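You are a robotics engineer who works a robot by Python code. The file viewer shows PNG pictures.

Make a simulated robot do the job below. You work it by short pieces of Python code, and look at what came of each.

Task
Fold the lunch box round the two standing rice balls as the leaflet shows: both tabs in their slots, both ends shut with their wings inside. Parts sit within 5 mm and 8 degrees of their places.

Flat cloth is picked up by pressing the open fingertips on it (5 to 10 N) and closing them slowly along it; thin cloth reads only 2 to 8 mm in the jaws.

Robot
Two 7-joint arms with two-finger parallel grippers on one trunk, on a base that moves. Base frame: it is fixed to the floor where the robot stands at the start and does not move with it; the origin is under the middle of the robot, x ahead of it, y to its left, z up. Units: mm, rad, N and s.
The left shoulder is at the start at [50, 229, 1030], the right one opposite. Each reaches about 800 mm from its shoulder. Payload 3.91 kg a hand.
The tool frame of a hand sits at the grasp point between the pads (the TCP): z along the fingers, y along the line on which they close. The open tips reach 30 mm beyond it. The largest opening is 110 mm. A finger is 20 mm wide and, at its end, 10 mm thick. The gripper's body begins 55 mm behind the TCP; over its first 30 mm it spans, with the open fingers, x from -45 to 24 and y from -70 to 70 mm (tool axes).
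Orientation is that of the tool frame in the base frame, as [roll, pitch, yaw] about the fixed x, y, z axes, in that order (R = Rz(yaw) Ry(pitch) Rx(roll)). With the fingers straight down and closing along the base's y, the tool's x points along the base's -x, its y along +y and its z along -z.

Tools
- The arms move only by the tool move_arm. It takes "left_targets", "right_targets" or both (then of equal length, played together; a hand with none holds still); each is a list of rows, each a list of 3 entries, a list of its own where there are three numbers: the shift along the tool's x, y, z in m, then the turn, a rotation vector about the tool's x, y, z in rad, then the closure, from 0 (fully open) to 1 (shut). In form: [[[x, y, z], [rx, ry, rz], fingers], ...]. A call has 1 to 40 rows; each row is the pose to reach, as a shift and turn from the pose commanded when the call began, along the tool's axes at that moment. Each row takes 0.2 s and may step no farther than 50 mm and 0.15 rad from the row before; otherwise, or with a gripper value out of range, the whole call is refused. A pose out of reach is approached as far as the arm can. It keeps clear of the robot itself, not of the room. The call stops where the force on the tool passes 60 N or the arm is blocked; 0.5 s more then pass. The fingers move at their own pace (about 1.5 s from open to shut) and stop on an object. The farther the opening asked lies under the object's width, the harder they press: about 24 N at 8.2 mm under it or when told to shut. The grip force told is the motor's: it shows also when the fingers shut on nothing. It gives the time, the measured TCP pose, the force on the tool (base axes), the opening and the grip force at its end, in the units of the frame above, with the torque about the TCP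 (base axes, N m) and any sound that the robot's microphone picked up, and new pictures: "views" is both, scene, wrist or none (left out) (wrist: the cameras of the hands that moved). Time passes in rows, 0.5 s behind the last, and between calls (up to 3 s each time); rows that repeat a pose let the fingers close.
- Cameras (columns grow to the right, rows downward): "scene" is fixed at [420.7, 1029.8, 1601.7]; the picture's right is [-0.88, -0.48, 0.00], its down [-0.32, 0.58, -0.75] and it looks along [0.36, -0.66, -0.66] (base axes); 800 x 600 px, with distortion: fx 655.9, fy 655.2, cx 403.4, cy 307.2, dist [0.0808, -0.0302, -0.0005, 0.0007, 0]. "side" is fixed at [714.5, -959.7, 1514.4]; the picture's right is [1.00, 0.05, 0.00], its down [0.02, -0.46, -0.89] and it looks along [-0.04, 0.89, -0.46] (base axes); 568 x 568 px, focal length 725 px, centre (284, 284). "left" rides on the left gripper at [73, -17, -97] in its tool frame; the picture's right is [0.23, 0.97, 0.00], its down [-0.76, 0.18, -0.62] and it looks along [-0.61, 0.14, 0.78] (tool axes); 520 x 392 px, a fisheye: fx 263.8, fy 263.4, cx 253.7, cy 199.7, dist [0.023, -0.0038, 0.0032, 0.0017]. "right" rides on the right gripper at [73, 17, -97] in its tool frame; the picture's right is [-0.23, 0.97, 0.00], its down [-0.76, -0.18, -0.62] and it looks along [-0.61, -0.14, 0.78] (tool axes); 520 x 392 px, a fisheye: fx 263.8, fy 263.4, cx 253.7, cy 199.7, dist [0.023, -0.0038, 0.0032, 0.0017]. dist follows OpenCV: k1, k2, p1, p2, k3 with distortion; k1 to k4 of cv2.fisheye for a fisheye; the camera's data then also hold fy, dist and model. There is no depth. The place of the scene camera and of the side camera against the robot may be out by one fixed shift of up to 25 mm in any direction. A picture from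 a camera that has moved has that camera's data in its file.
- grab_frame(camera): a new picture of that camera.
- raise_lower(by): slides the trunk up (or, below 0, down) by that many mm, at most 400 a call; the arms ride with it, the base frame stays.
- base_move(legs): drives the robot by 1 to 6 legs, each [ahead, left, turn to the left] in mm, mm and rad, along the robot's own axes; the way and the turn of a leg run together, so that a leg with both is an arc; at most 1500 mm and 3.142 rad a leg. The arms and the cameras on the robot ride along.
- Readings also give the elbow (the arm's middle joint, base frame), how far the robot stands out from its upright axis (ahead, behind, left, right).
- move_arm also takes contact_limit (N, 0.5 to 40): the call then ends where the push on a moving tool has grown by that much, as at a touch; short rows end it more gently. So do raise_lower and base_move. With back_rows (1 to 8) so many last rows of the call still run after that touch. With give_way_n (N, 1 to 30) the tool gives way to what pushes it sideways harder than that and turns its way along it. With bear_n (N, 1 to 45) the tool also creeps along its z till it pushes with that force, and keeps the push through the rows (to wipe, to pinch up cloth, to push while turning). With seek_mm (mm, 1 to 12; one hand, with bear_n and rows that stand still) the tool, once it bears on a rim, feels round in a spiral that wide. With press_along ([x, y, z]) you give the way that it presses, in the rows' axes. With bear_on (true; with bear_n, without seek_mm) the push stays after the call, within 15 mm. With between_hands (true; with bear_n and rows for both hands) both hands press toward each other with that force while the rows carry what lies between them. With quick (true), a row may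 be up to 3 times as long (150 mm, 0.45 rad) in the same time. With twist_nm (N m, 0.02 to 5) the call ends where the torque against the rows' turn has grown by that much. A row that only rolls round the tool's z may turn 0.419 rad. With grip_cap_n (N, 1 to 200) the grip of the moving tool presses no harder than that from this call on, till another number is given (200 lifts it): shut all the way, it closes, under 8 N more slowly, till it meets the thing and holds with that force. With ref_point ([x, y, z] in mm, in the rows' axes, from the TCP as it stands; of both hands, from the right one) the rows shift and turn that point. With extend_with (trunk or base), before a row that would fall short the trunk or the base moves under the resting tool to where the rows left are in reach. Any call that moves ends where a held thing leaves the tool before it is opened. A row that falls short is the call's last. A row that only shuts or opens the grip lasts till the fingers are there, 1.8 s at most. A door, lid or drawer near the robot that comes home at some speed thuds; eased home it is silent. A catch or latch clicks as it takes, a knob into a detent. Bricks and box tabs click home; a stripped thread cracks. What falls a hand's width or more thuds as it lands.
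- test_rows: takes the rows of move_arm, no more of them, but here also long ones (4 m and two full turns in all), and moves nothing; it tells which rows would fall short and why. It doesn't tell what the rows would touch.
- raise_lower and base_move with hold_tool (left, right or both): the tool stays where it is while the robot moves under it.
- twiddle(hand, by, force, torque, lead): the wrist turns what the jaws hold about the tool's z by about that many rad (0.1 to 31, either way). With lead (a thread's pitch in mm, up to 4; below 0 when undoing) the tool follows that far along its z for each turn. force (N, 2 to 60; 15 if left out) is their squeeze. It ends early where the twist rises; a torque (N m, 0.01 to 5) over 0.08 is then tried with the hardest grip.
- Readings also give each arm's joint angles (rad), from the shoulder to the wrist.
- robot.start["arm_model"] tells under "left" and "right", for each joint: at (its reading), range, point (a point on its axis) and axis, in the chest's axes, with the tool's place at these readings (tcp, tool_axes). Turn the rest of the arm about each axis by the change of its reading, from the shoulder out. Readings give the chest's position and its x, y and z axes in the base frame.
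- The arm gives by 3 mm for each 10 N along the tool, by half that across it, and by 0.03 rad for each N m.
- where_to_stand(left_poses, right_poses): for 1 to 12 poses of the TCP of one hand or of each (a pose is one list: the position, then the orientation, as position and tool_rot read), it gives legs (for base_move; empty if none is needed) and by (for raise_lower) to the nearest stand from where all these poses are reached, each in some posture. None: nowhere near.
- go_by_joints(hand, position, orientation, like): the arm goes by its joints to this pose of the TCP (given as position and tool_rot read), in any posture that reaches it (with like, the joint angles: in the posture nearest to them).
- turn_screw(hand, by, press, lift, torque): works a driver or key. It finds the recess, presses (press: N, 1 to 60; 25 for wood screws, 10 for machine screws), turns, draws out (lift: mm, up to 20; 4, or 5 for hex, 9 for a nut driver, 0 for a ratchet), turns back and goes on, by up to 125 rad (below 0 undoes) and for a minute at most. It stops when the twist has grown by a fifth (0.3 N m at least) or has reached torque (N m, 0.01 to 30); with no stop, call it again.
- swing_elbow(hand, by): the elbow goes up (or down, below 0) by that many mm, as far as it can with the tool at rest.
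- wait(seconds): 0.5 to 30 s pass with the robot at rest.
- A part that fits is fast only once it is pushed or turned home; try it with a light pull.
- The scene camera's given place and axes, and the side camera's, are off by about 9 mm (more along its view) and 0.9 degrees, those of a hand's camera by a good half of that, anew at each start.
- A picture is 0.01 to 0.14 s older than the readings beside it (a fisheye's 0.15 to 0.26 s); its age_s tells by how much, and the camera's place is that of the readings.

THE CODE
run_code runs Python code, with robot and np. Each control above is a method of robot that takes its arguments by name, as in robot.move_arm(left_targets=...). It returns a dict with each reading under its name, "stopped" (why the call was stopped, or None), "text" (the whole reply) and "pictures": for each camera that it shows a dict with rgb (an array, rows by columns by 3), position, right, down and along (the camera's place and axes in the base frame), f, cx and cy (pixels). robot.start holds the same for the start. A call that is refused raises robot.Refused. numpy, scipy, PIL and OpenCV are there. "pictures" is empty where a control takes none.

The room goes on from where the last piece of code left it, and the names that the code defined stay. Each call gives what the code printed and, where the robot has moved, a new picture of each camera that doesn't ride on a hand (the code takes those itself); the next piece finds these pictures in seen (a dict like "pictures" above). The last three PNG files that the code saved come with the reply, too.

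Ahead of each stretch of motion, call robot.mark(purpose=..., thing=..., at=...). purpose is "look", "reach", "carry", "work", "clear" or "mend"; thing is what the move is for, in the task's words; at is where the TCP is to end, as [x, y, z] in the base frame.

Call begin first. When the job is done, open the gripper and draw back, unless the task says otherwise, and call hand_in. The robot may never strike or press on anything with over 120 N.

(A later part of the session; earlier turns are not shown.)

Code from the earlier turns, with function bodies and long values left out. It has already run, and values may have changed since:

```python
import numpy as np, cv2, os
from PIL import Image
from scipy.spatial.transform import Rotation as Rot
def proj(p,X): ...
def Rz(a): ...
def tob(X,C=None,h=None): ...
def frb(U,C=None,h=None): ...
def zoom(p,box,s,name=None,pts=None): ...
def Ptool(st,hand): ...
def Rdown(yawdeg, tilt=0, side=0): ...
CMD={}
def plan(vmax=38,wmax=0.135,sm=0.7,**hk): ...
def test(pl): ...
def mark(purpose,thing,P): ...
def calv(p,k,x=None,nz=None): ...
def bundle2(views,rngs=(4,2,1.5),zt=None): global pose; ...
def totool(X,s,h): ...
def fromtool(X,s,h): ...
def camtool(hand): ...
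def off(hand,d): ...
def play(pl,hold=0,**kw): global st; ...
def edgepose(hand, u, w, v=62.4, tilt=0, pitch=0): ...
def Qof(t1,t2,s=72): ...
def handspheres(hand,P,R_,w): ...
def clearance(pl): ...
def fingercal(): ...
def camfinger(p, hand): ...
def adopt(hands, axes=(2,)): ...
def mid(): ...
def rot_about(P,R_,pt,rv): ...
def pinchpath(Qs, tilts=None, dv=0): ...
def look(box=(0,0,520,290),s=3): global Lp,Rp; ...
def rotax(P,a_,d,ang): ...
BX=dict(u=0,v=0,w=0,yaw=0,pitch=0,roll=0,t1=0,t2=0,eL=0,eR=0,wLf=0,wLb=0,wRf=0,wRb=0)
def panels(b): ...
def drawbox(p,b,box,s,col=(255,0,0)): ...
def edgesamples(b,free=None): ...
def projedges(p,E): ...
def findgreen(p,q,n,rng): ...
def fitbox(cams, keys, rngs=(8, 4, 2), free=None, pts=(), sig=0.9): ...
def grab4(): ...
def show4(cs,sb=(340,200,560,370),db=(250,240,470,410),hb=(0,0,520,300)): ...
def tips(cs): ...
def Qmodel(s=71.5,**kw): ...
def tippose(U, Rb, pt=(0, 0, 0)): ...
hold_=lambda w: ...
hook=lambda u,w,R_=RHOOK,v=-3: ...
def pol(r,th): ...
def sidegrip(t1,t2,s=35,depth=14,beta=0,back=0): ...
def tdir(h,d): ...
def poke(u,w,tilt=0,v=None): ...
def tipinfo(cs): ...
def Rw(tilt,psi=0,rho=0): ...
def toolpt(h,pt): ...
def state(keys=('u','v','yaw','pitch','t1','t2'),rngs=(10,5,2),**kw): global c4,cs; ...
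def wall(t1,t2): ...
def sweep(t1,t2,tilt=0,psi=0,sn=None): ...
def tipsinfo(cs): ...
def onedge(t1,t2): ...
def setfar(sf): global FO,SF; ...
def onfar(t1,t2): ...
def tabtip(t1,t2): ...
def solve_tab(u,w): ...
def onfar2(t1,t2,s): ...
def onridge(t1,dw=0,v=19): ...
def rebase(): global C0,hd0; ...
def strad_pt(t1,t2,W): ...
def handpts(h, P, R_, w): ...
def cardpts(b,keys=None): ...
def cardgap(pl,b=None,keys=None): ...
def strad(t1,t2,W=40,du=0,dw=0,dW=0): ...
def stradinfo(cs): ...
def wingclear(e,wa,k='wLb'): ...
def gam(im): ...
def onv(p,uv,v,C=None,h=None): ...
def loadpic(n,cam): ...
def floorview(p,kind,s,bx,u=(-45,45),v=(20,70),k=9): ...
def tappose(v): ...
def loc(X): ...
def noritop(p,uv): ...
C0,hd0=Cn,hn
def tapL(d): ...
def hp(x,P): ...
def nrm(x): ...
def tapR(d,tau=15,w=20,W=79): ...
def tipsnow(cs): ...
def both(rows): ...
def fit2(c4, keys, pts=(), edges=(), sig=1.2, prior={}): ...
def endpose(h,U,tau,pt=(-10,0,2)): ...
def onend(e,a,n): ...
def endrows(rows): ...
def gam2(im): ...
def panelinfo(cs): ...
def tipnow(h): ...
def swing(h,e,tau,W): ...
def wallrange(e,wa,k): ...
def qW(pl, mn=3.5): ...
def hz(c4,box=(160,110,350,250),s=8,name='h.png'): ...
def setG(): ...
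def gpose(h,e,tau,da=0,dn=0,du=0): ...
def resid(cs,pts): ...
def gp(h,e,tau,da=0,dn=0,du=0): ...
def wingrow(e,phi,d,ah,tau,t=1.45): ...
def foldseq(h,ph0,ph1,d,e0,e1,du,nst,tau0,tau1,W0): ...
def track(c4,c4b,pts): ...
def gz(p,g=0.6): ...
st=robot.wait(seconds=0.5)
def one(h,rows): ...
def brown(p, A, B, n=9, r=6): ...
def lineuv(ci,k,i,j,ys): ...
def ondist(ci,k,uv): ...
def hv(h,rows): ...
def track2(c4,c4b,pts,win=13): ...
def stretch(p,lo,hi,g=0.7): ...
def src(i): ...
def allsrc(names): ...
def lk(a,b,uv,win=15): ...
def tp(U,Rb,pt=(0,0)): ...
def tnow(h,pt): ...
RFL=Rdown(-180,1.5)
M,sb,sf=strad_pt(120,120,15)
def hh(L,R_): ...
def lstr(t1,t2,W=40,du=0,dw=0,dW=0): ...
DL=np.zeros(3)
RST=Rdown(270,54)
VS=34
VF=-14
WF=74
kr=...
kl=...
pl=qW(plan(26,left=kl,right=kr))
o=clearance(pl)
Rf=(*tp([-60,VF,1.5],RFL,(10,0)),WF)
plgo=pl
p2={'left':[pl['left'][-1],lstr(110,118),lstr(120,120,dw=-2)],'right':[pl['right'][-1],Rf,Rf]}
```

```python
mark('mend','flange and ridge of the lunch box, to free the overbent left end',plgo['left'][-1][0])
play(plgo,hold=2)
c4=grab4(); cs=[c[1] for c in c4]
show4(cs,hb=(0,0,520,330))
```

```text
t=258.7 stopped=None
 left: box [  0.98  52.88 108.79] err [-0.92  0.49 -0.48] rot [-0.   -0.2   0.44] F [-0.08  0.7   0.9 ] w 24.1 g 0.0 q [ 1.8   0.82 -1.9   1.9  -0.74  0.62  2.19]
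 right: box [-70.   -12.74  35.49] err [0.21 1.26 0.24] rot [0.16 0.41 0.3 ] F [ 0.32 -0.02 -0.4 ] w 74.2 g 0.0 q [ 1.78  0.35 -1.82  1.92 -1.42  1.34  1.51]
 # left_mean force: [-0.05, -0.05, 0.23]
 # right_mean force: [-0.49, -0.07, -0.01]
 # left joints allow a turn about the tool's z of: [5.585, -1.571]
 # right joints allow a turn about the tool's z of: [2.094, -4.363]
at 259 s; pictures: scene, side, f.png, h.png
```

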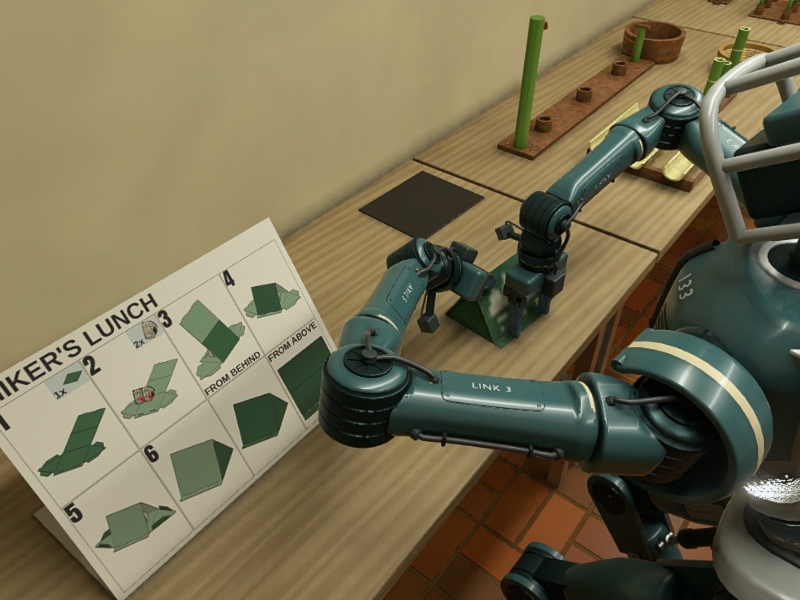

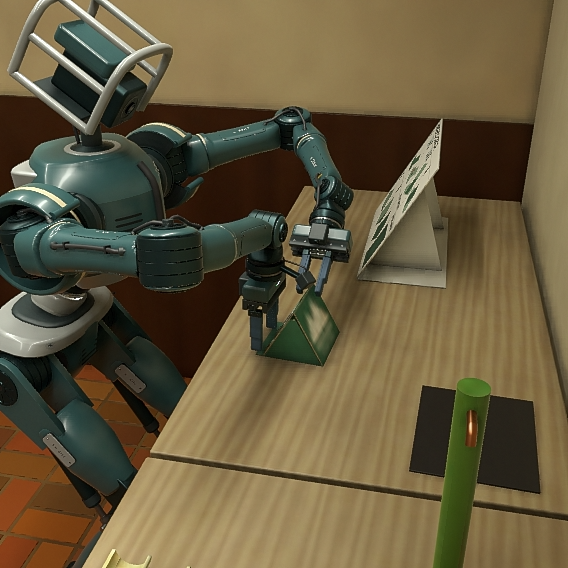

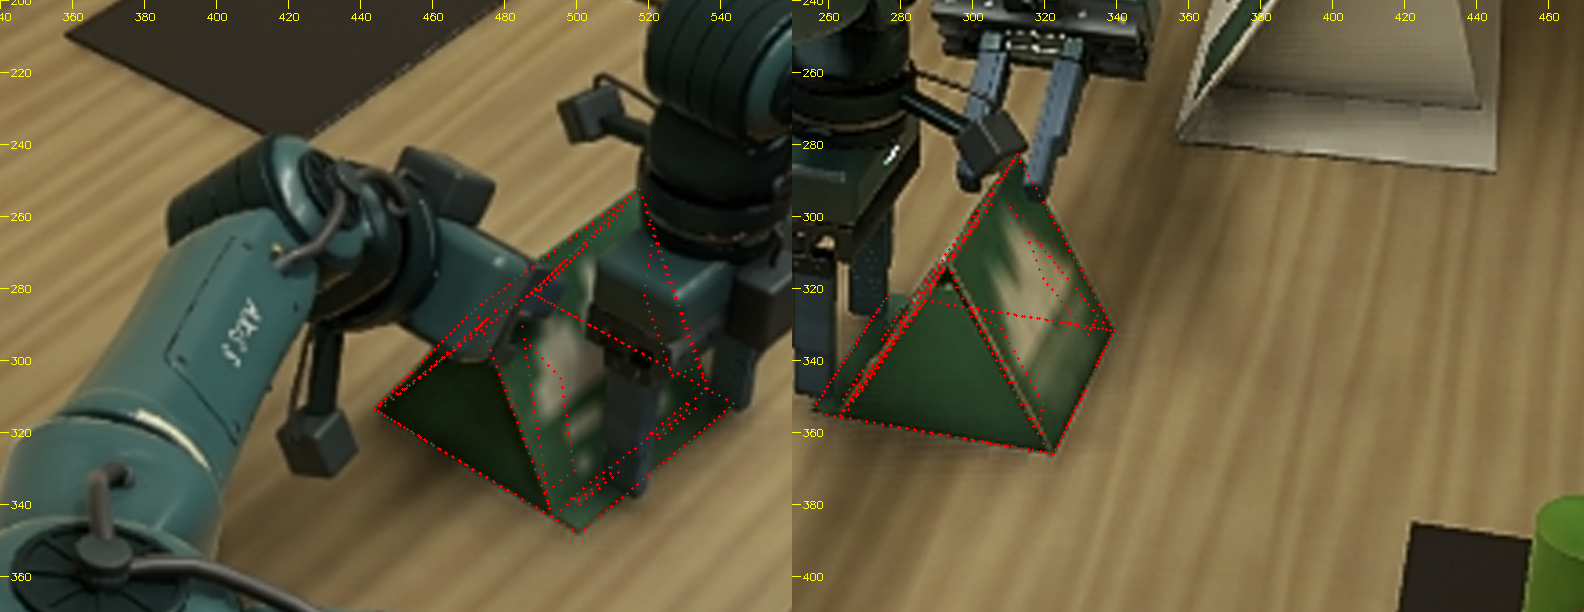

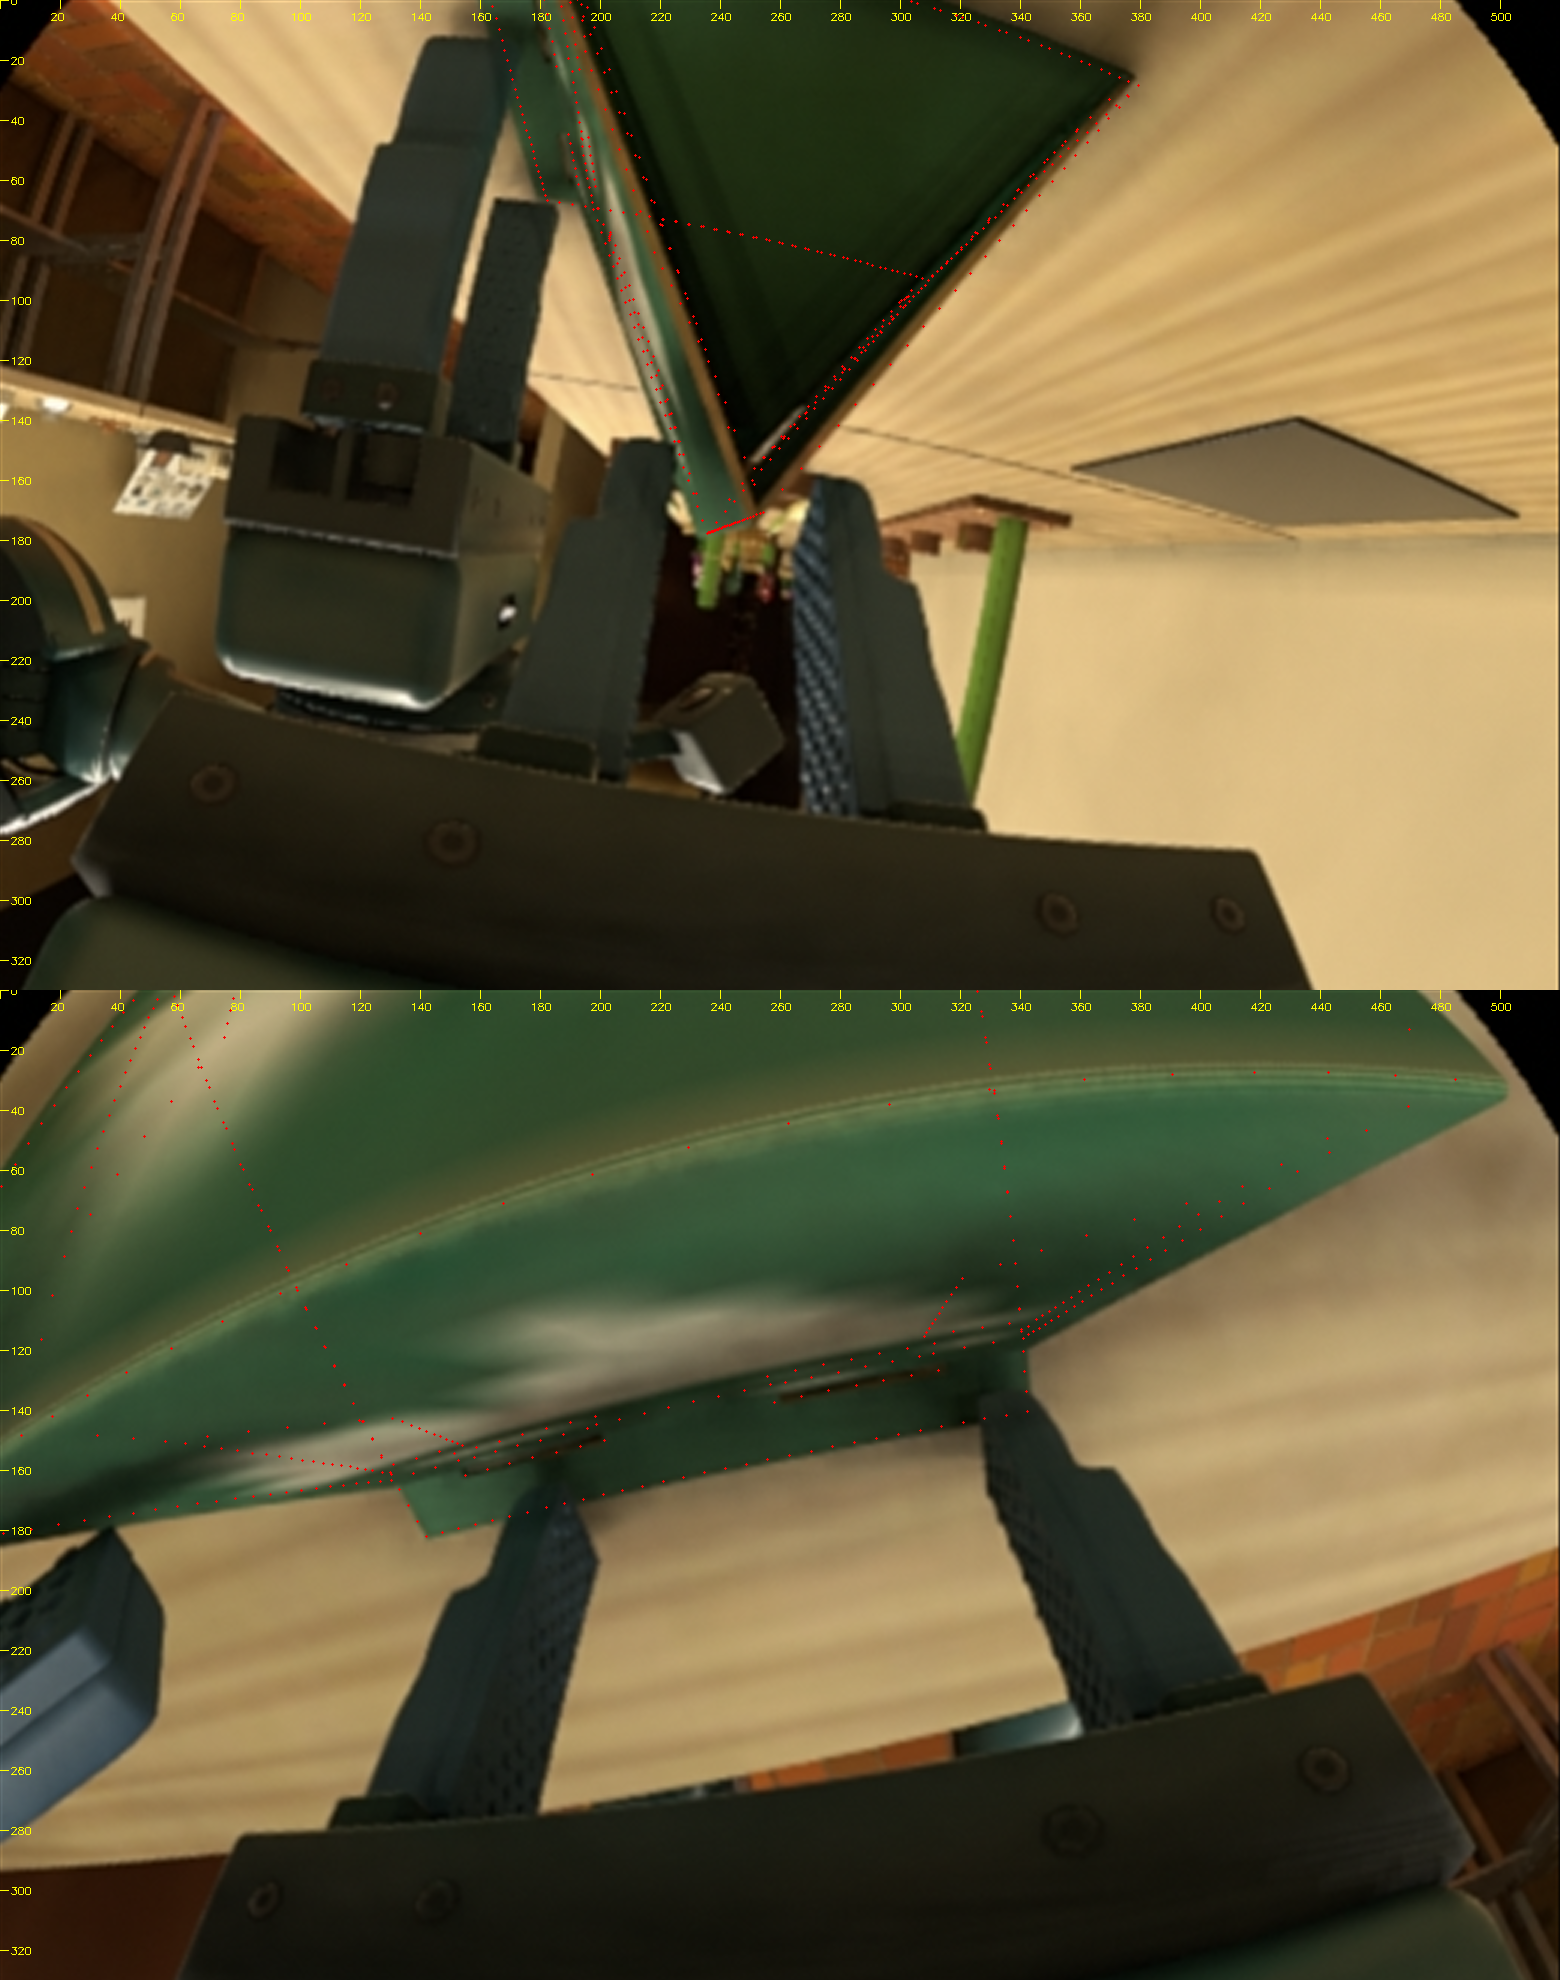

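```python
BP=[(0,'base',0,(500.6,347.9)),(0,'base',1,(444.3,313.2)),(1,'base',1,(339.3,331.6)),(1,'base',2,(322.4,365.8)),(2,'base',1,(378.3,25.3)),(3,'base',0,(142,182.5))]
cs=fit2(c4,['u','v','yaw'],pts=BP); resid(cs,BP)
def fing(cs,h,xs=(10,)):
    i=2 if h=='left' else 3; Pt,Rt=camfinger(cs[i],h); W=st[h+'_width']
    for x in xs:
        for y in(-W/2,W/2): print(h,x,'cam',loc(tob(Pt+Rt@[x,y,30])).round(1),'read',(loc(tob(fromtool([x,y,30],st,h)))+[0,0,2]).round(1),'cmd',loc(tnow(h,(x,y))).round(1))
fing(cs,'left'); fing(cs,'right')
Image.fromarray(zoom(stretch(cs[3],0,130),(125,105,355,195),6.8)).save('f.png')
Image.fromarray(np.hstack([zoom(stretch(cs[2],0,45),(215,90,305,185),8),drawbox(stretch(cs[2],0,45),BX,(215,90,305,185),8)])).save('h.png')
```

```text
rms 0.21 {'u': (-0.1, 0.5), 'v': (0.3, 0.7), 'yaw': (-0.1, 0.4)} [-0.42  1.22  1.58  0.47 -0.05  0.2 ]
[(0, 'base', 0, [-0.0, 0.3]), (0, 'base', 1, [-0.4, 0.4]), (1, 'base', 1, [0.1, 0.1]), (1, 'base', 2, [0.0, 0.2]), (2, 'base', 1, [-0.1, 0.1]), (3, 'base', 0, [0.1, -0.0])]
left 10 cam [-10.7  33.7  85.4] read [-11.   34.1  85.1] cmd [-10.1  33.7  85.5]
left 10 cam [13.4 33.7 85.6] read [13.1 34.1 85.2] cmd [14.  33.7 85.5]
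right 10 cam [-61.3  24.    6.1] read [-60.3  23.9   7.4] cmd [-60.9  22.7   7. ]
right 10 cam [-61.6 -50.2   6. ] read [-60.5 -50.3   7.2] cmd [-60.7 -51.5   7. ]
at 259 s; pictures: f.png, h.png
```

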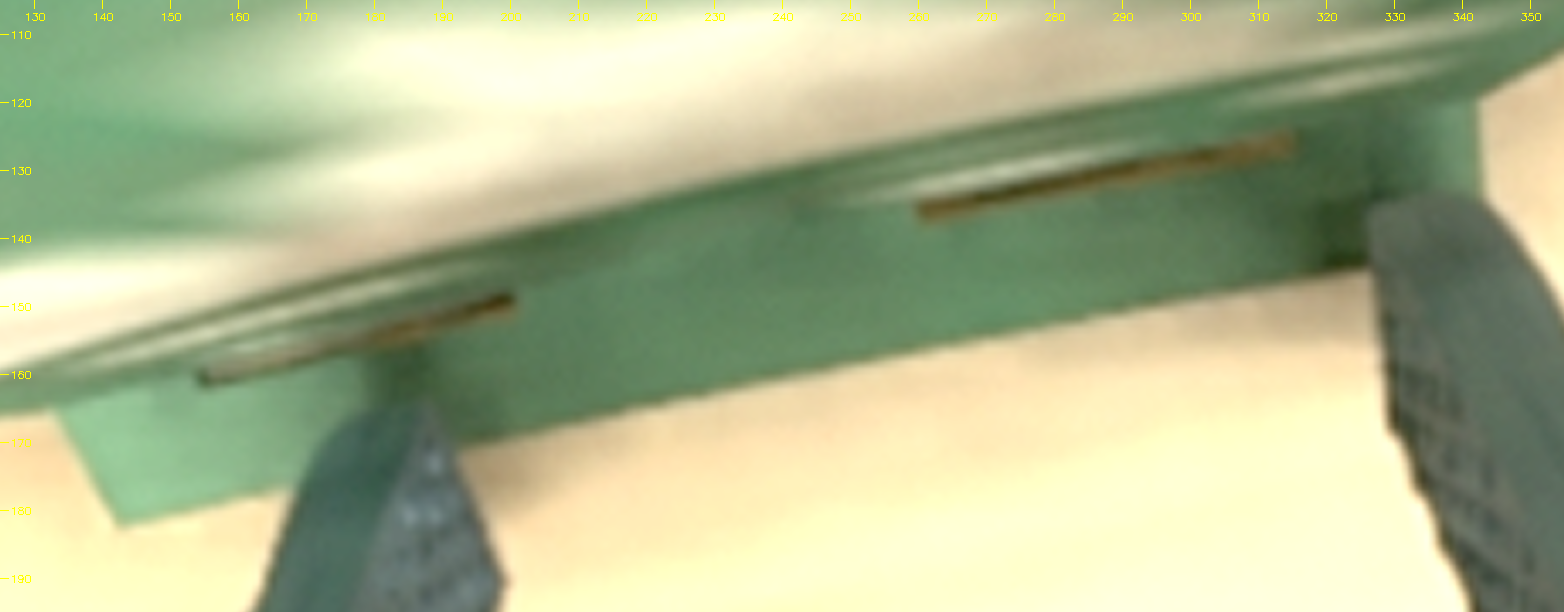

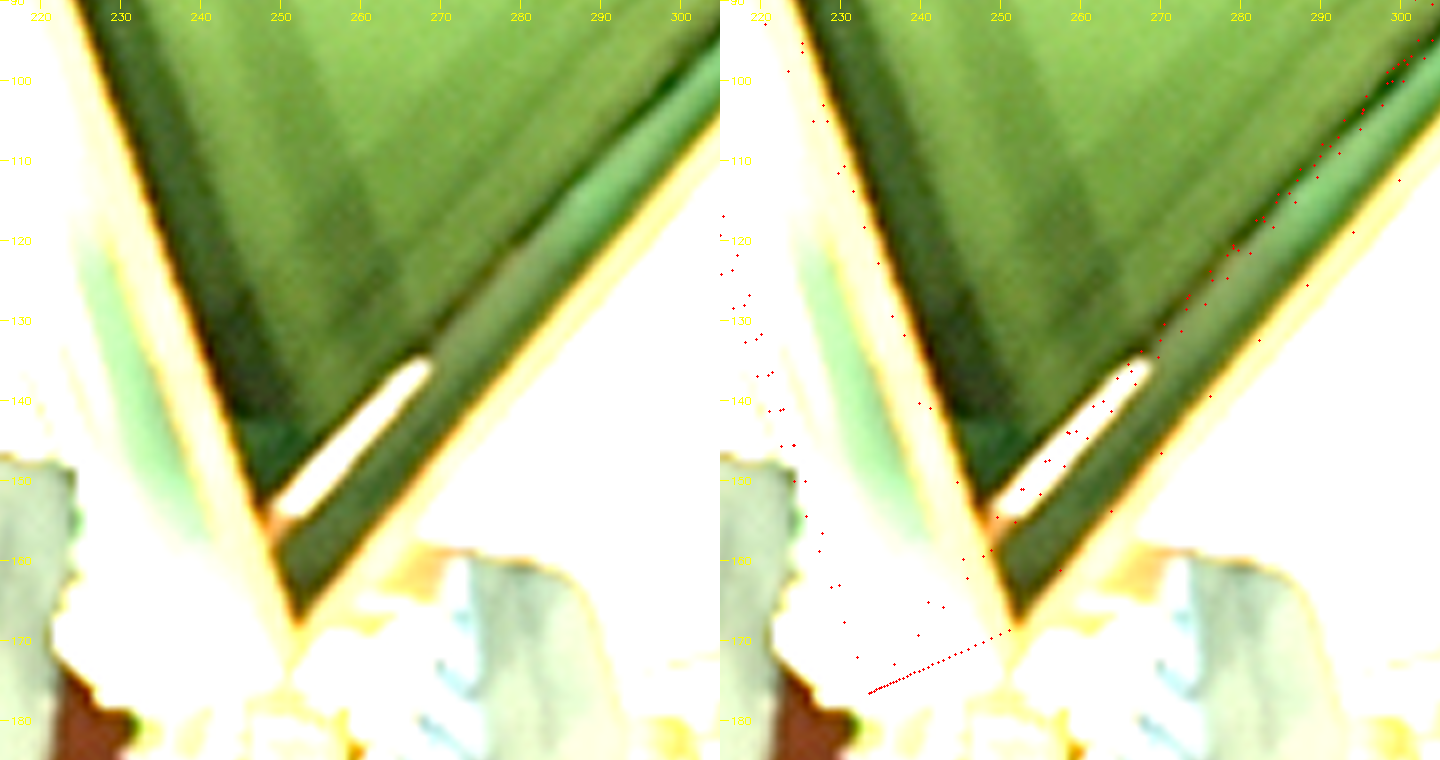

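```python
BX.update(u=0.,v=0.,yaw=0.)
for e in (80,85,90,95,100,105,110):
    pn=panels({**BX,'eL':e}); print(e,proj(cs[2],frb(pn['endL'][[2,3,4,5]])).round(1).tolist())
RFL2=Rot.from_euler('x',-0.6,degrees=True).as_matrix()@RFL   # left fingertip a little lower
print((RFL2@[0,-42,0]),(RFL2@[0,42,0]))
pl=plan(3.5,right=[(*tp([-59.6,VF-0.5,3.5],RFL2,(10,0)),WF),(*tp([-59.6,VF-0.5,-3.8],RFL2,(10,0)),WF,0.7)])
mark('mend','flange of the lunch box, held down',pl['right'][-1][0])
play(pl,hold=2)
print(np.array(st['right_torque'])@Rz(hd0))
c4=grab4(); cs=fit2(c4,['u','v','yaw'],pts=BP[:5]); fing(cs,'right')
Image.fromarray(zoom(stretch(cs[3],0,130),(125,105,355,195),6.8)).save('f.png')
```

```text
80 [[237.0, 102.9], [247.5, 131.2], [273.8, 136.7], [291.7, 115.0]]
85 [[235.5, 109.4], [245.0, 137.0], [269.7, 142.1], [287.3, 120.6]]
90 [[234.4, 114.1], [243.2, 140.8], [266.3, 145.4], [283.5, 124.5]]
95 [[233.7, 117.1], [241.8, 142.7], [263.5, 147.0], [280.2, 126.9]]
100 [[233.2, 118.7], [240.8, 143.1], [261.3, 147.1], [277.5, 128.0]]
105 [[233.0, 119.1], [240.2, 142.2], [259.6, 146.1], [275.3, 127.9]]
110 [[233.1, 118.5], [239.9, 140.3], [258.3, 143.9], [273.4, 126.8]]
[-0.   42.   -0.44] [  0.   -42.     0.44]
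t=260.6 stopped=None
 right: box [-69.17 -13.14  29.39] err [-0.36  1.04  4.94] rot [0.7  0.24 0.29] F [-0.33 -2.26 11.9 ] w 74.2 g 0.4 q [ 1.77  0.34 -1.83  1.91 -1.43  1.33  1.51]
 # left_mean force: [0.11, -0.44, -0.32]
 # right_mean force: [-1.68, -1.74, 11.94]
 # right joints allow a turn about the tool's z of: [2.094, -4.363]
[ 0.04 -0.04  0.  ]
rms 0.21 {'u': (-0.1, 0.6), 'v': (0.1, 0.8), 'yaw': (-0.1, 0.4)} [-0.18  1.6   1.39  0.    0.    0.  ]
right 10 cam [-60.7  22.9   0.2] read [-59.5  23.7   1.2] cmd [-59.5  22.4  -4.2]
right 10 cam [-61.  -51.3   0.4] read [-59.8 -50.5   1.1] cmd [-59.4 -51.8  -3.4]
at 261 s; pictures: scene, side, f.png
```

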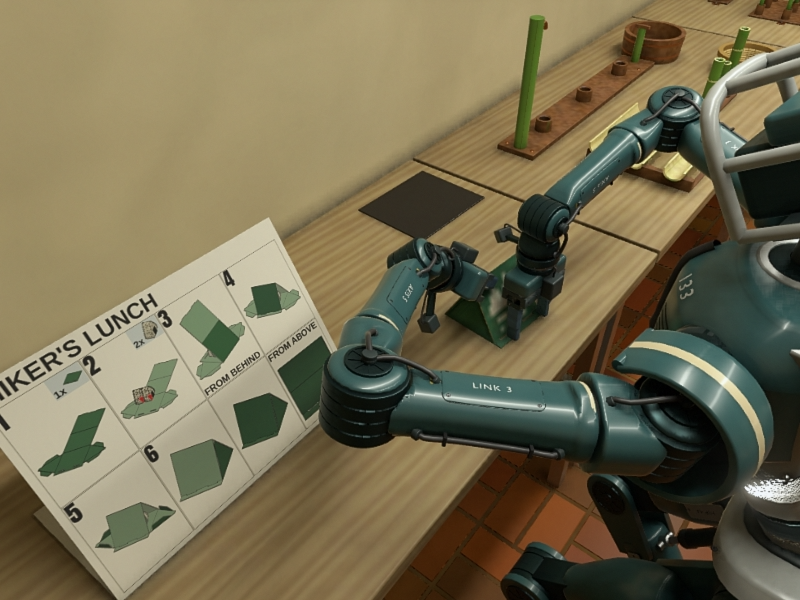

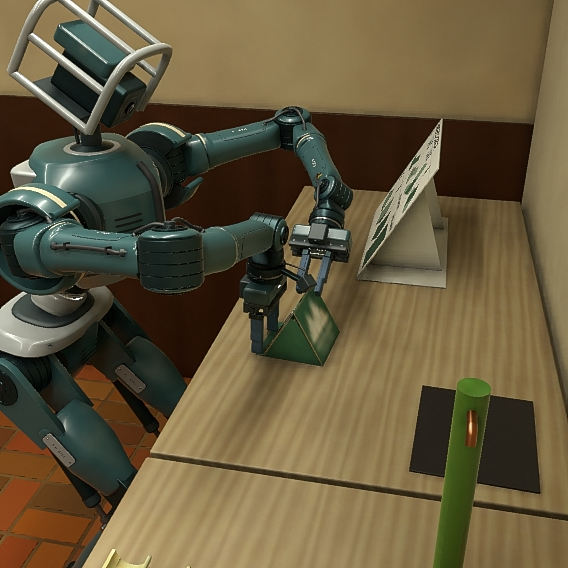

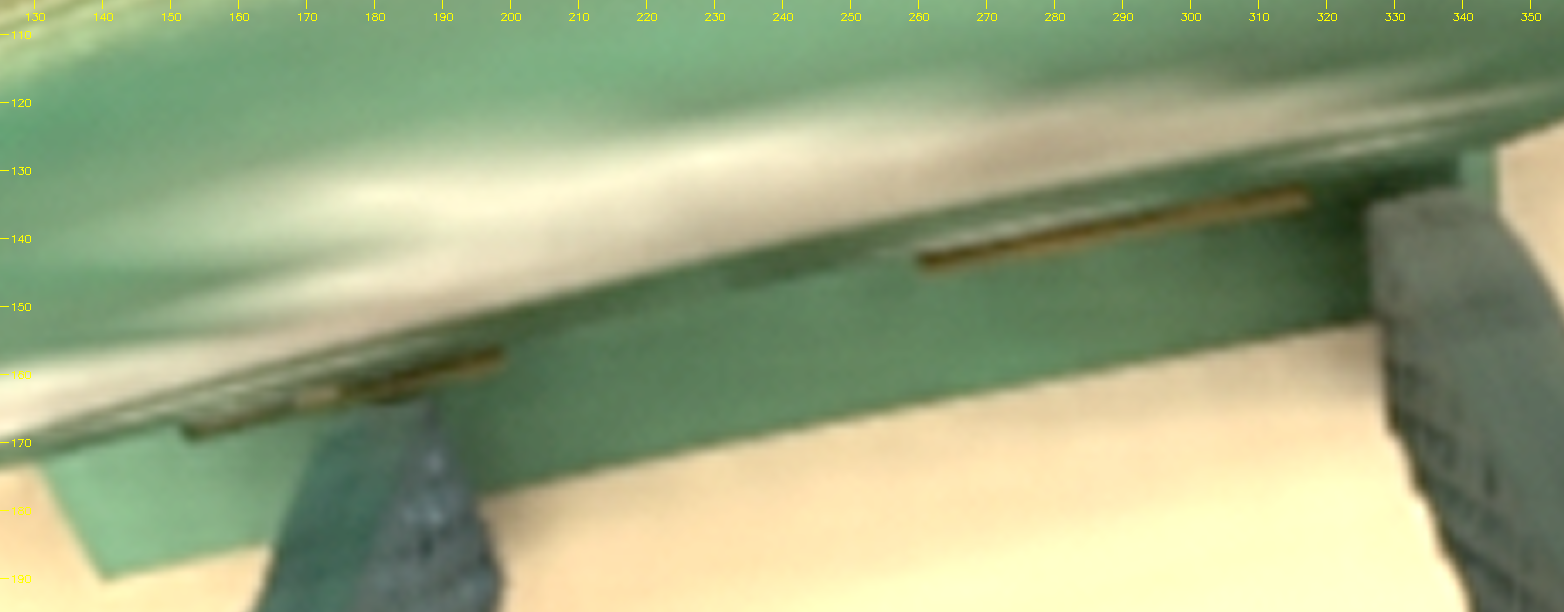

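```python
L0=CMD['left'][0].copy(); c4a=c4; csa=cs
pl=plan(2.0,left=[(off('left',[5.6,0,0]),RST@np.eye(3) if False else CMD['left'][1],24)],right=[(off('right',[0,0,-3.5]),CMD['right'][1],WF)])
mark('mend','ridge of the lunch box, to ease the tabs out',pl['left'][-1][0])
play(pl,hold=3)
def look2(name='h.png'):
    global c4,cs
    c4=grab4(); cs=[c[1] for c in c4]
    a=zoom(stretch(cs[2],0,45),(205,80,315,185),7); b=zoom(stretch(cs[1],0,150),(245,300,345,370),7*105/70)[:a.shape[0]]
    Image.fromarray(np.hstack([a,b])).save('h.png')
    Image.fromarray(zoom(stretch(cs[3],0,130),(125,105,355,195),6.8)).save('f.png')
look2(); print(np.array(st['right_torque'])@Rz(hd0))
```

```text
t=262.5 stopped=None
 left: box [  3.51  51.17 109.09] err [-3.99 -1.22 -0.18] rot [-0.11 -0.2   0.4 ] F [-1.13 -0.41  1.7 ] w 24.6 g 0.8 q [ 1.79  0.81 -1.89  1.88 -0.73  0.63  2.18]
 right: box [-69.17 -13.14  29.29] err [-0.36  1.04  8.34] rot [0.64 0.47 0.17] F [-1.71  0.58 17.9 ] w 74.2 g 0.0 q [ 1.77  0.34 -1.83  1.91 -1.43  1.33  1.51]
 # left_mean force: [-1.47, 0.56, 1.0]
 # right_mean force: [-1.16, 0.98, 17.57]
 # left joints allow a turn about the tool's z of: [5.411, -1.571]
 # right joints allow a turn about the tool's z of: [2.094, -4.363]
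[-0.03 -0.06  0.03]
at 263 s; pictures: scene, side, h.png, f.png
```

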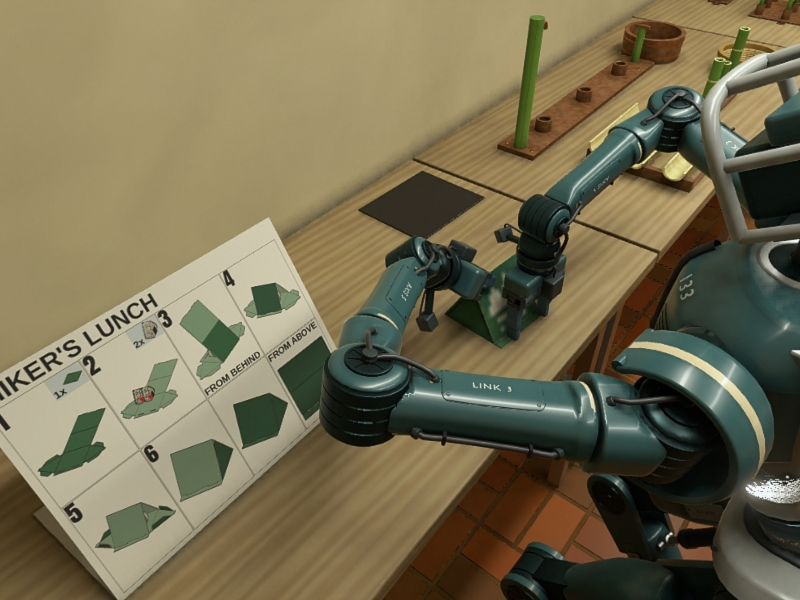

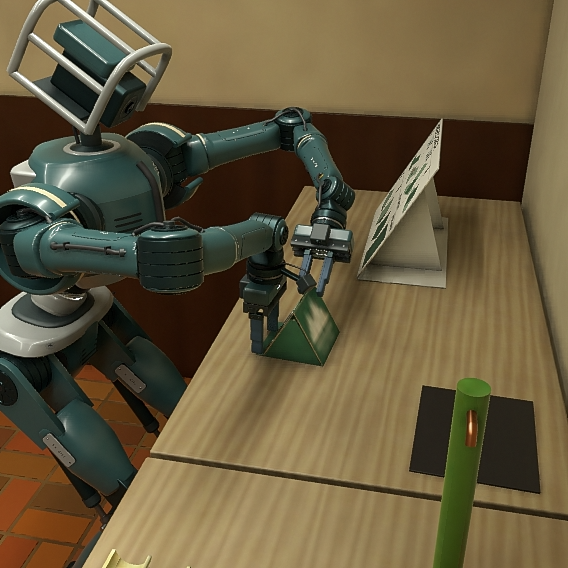

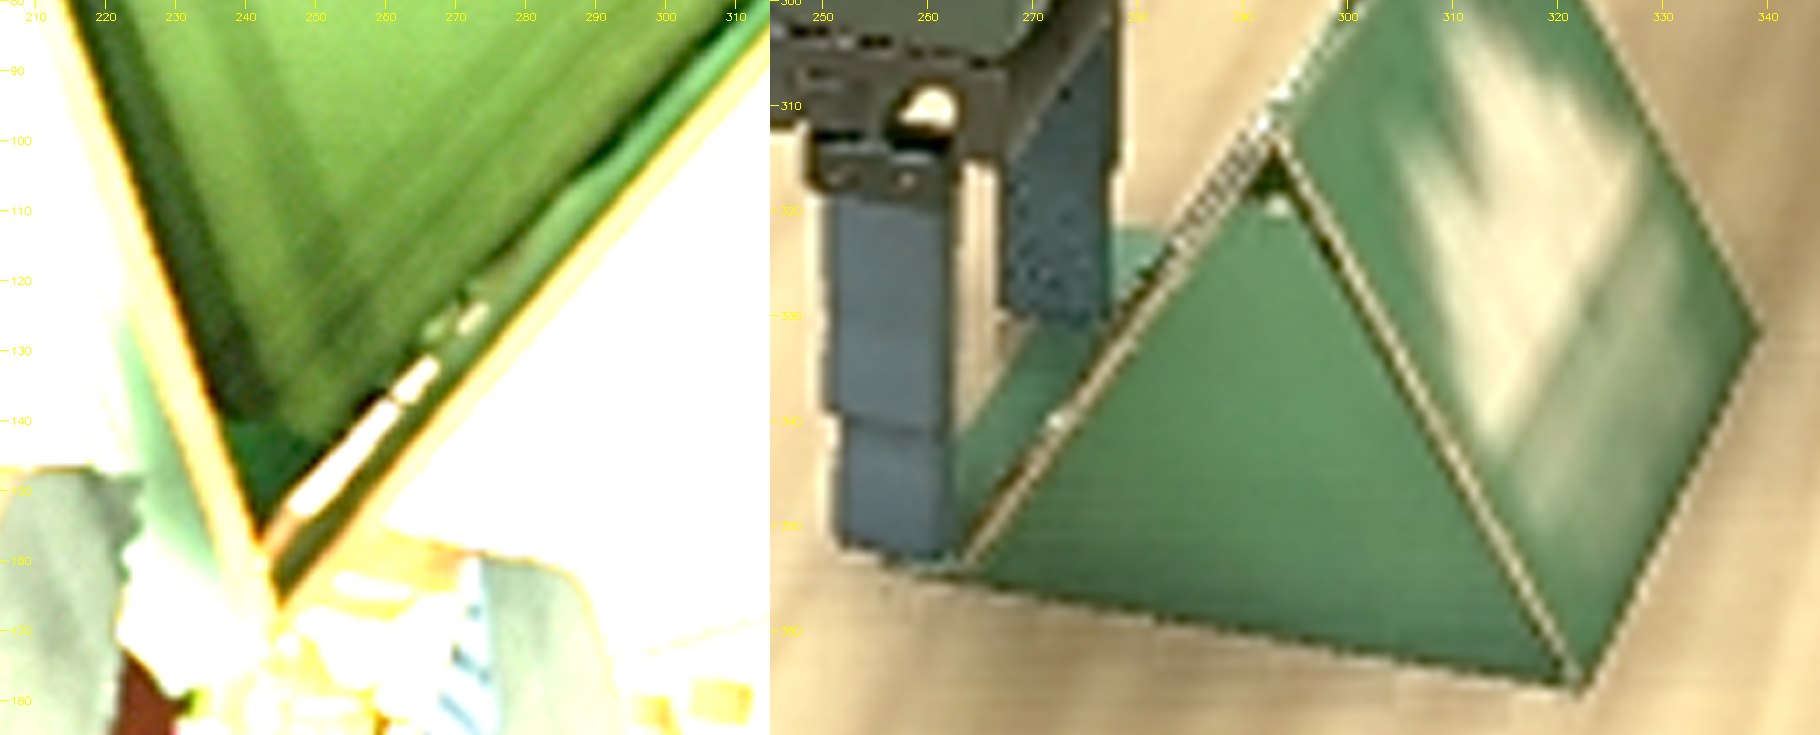

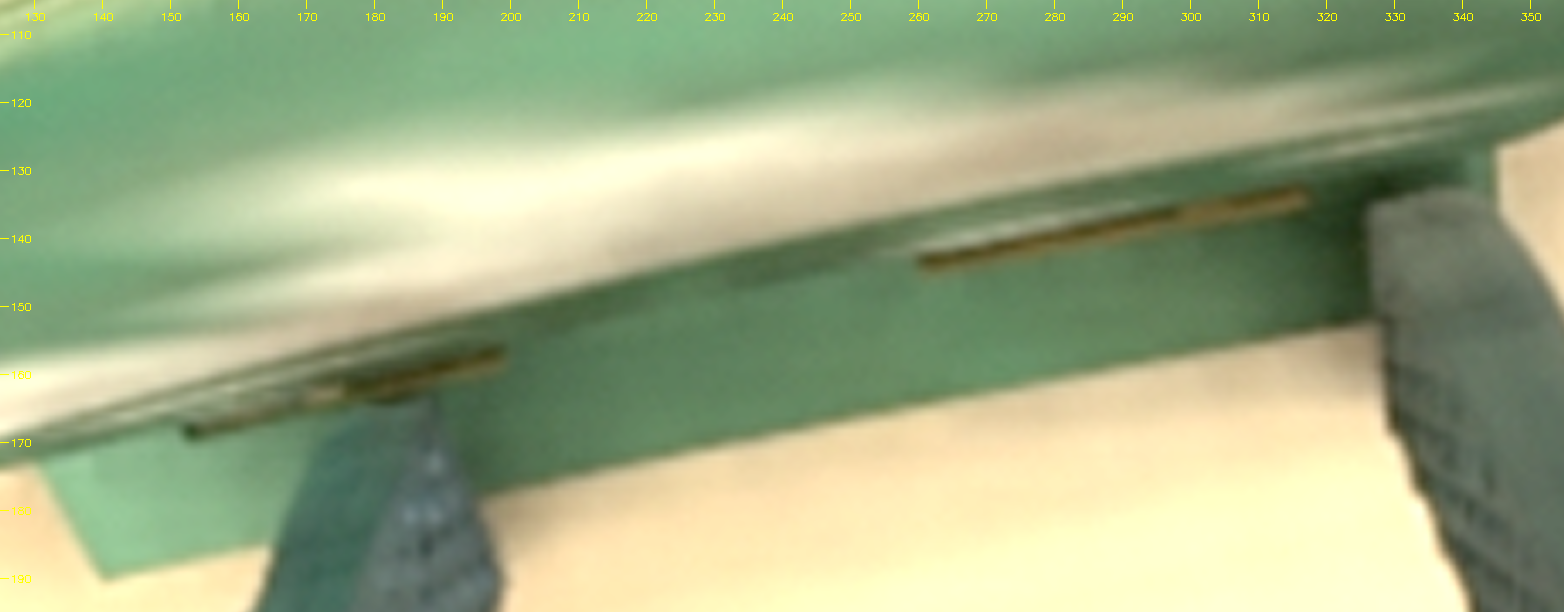

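```python
pl=plan(1.5,left=[(off('left',[4,0.8,1.2]),CMD['left'][1],24)])
play(pl,hold=3)
look2(); print(np.array(st['right_torque'])@Rz(hd0), tob(Ptool(st,'right')))
```

```text
t=264.4 stopped=None
 left: box [  6.12  51.46 110.19] err [-5.38 -1.74 -0.28] rot [ 0.31 -0.2   0.37] F [-4.99 -1.85 -0.1 ] w 25.4 g 2.2 q [ 1.78  0.81 -1.88  1.87 -0.73  0.65  2.17]
 # left_mean force: [-5.34, -0.1, -0.31]
 # right_mean force: [-1.26, 0.94, 19.0]
 # left joints allow a turn about the tool's z of: [5.411, -1.571]
[-0.   -0.07 -0.05] [-69.2  -13.04  29.29]
at 264 s; pictures: scene, side, h.png, f.png
```

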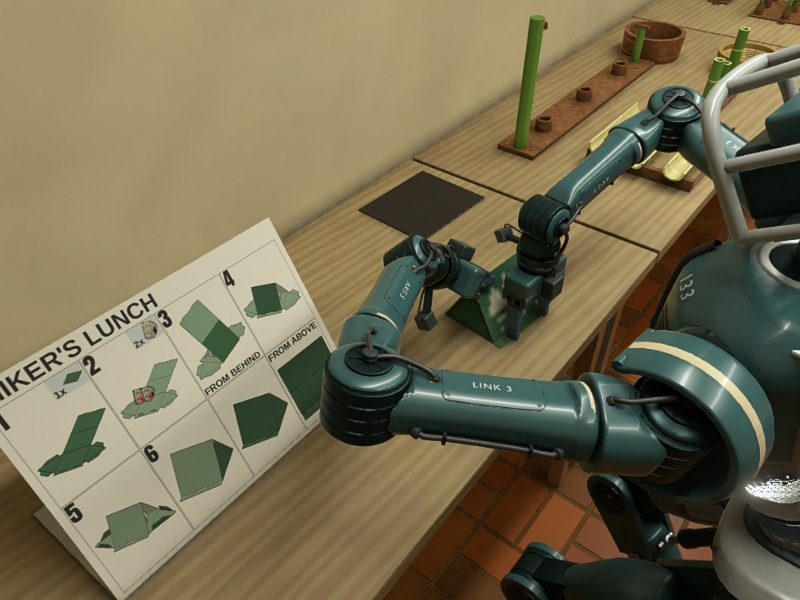

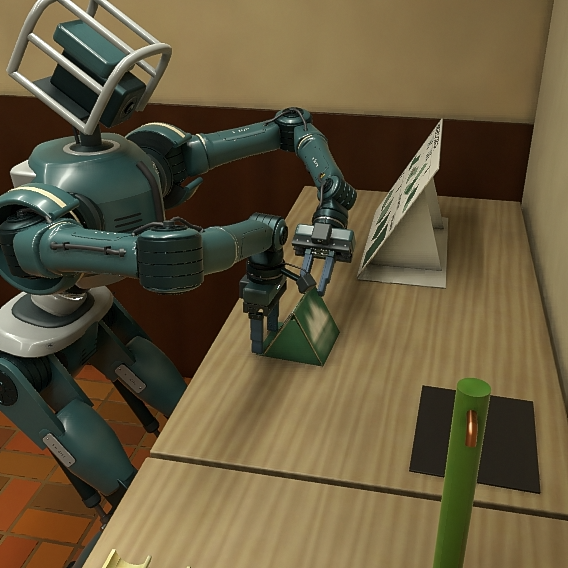

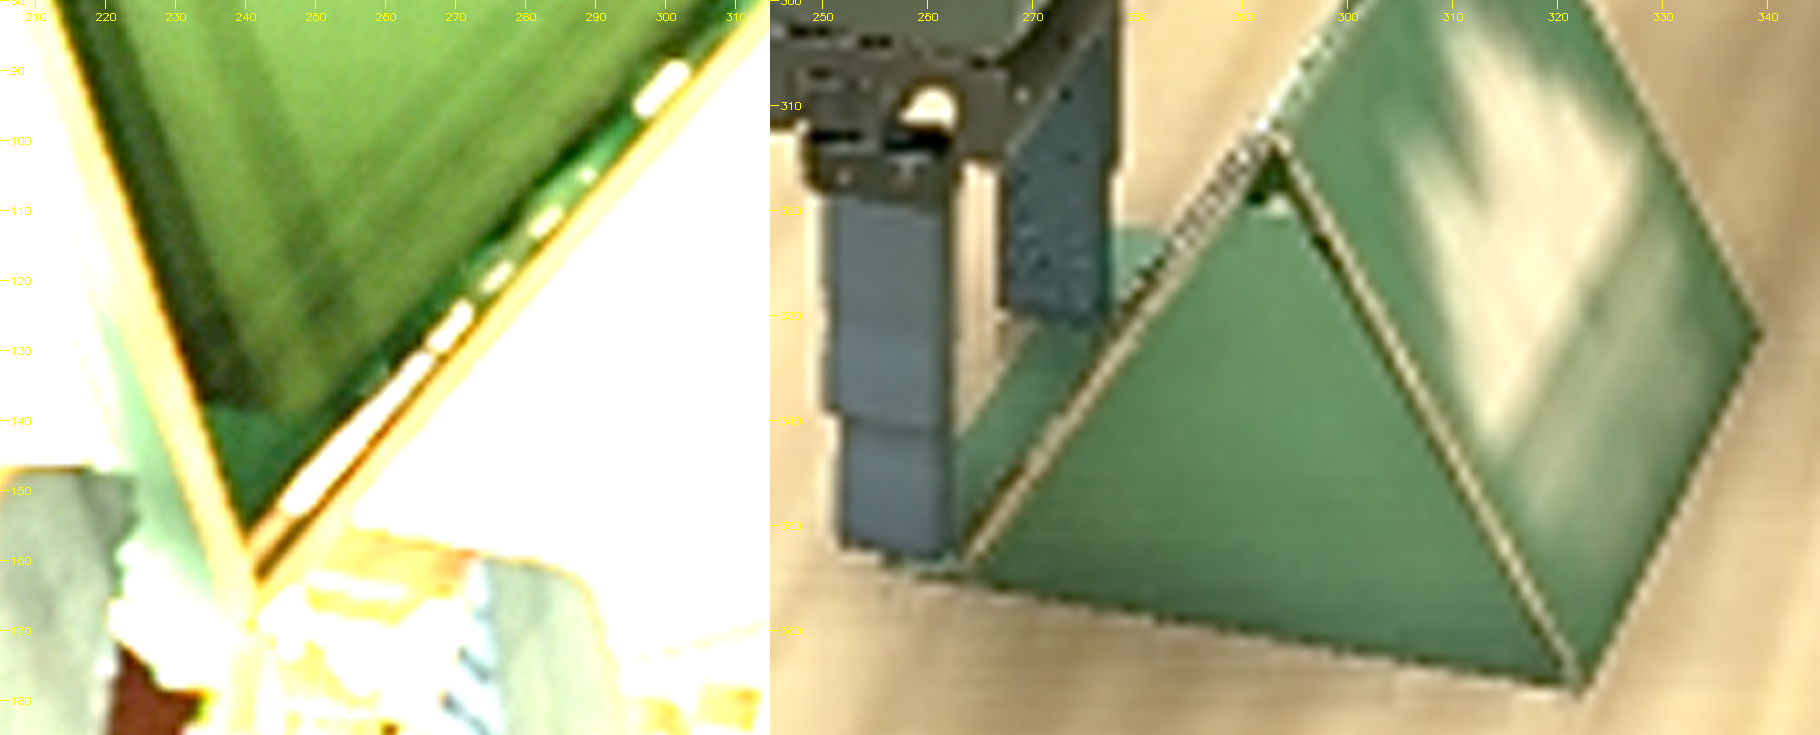

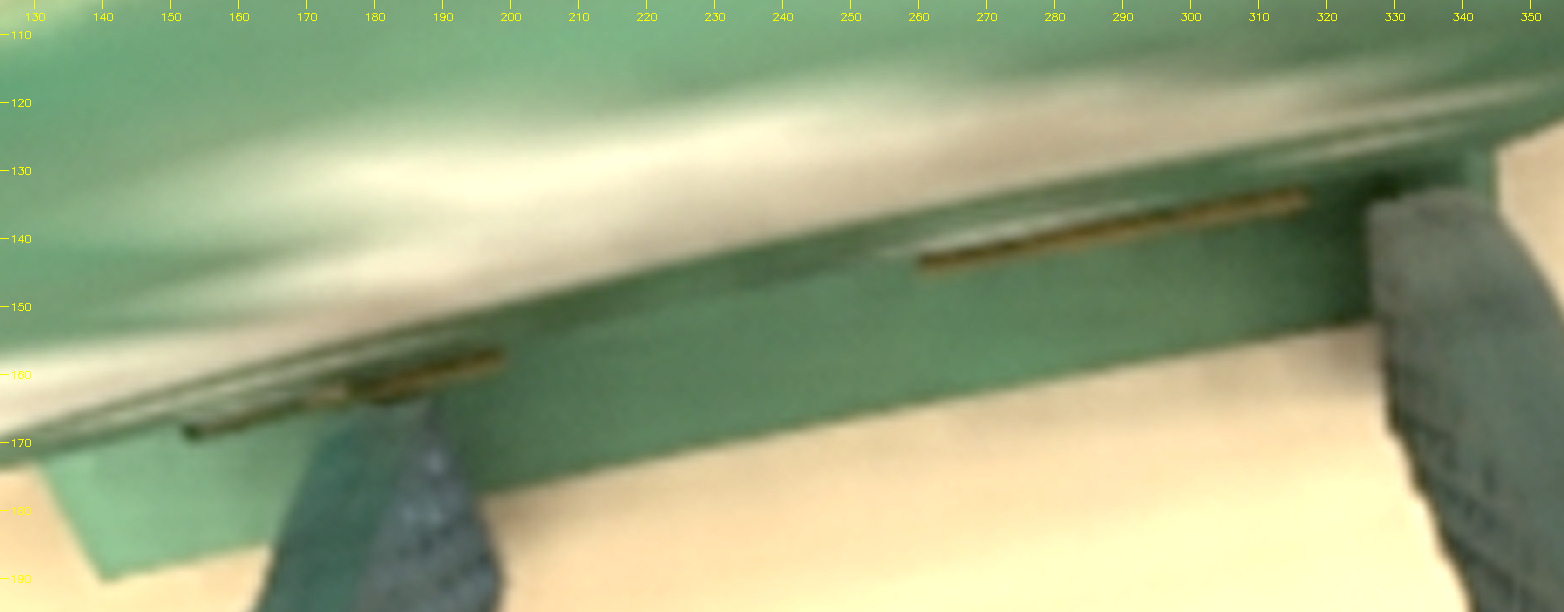

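```python
pl=plan(1.3,left=[(off('left',[4.2,0.3,0.5]),CMD['left'][1],24)])
play(pl,hold=3)
look2(); print(np.array(st['right_torque'])@Rz(hd0), tob(Ptool(st,'right')))
```

```text
t=266.3 stopped=None
 left: box [  8.14  51.27 110.59] err [-7.56 -2.22 -0.38] rot [ 0.88 -0.14  0.4 ] F [-10.7    0.15   1.1 ] w 26.5 g 4.7 q [ 1.78  0.8  -1.88  1.85 -0.72  0.66  2.16]
 # left_mean force: [-9.71, 2.01, 0.99]
 # right_mean force: [2.41, 1.36, 17.64]
 # left joints allow a turn about the tool's z of: [5.411, -1.571]
[ 0.02 -0.16 -0.2 ] [-68.69 -12.6   28.89]
at 266 s; pictures: scene, side, h.png, f.png
```

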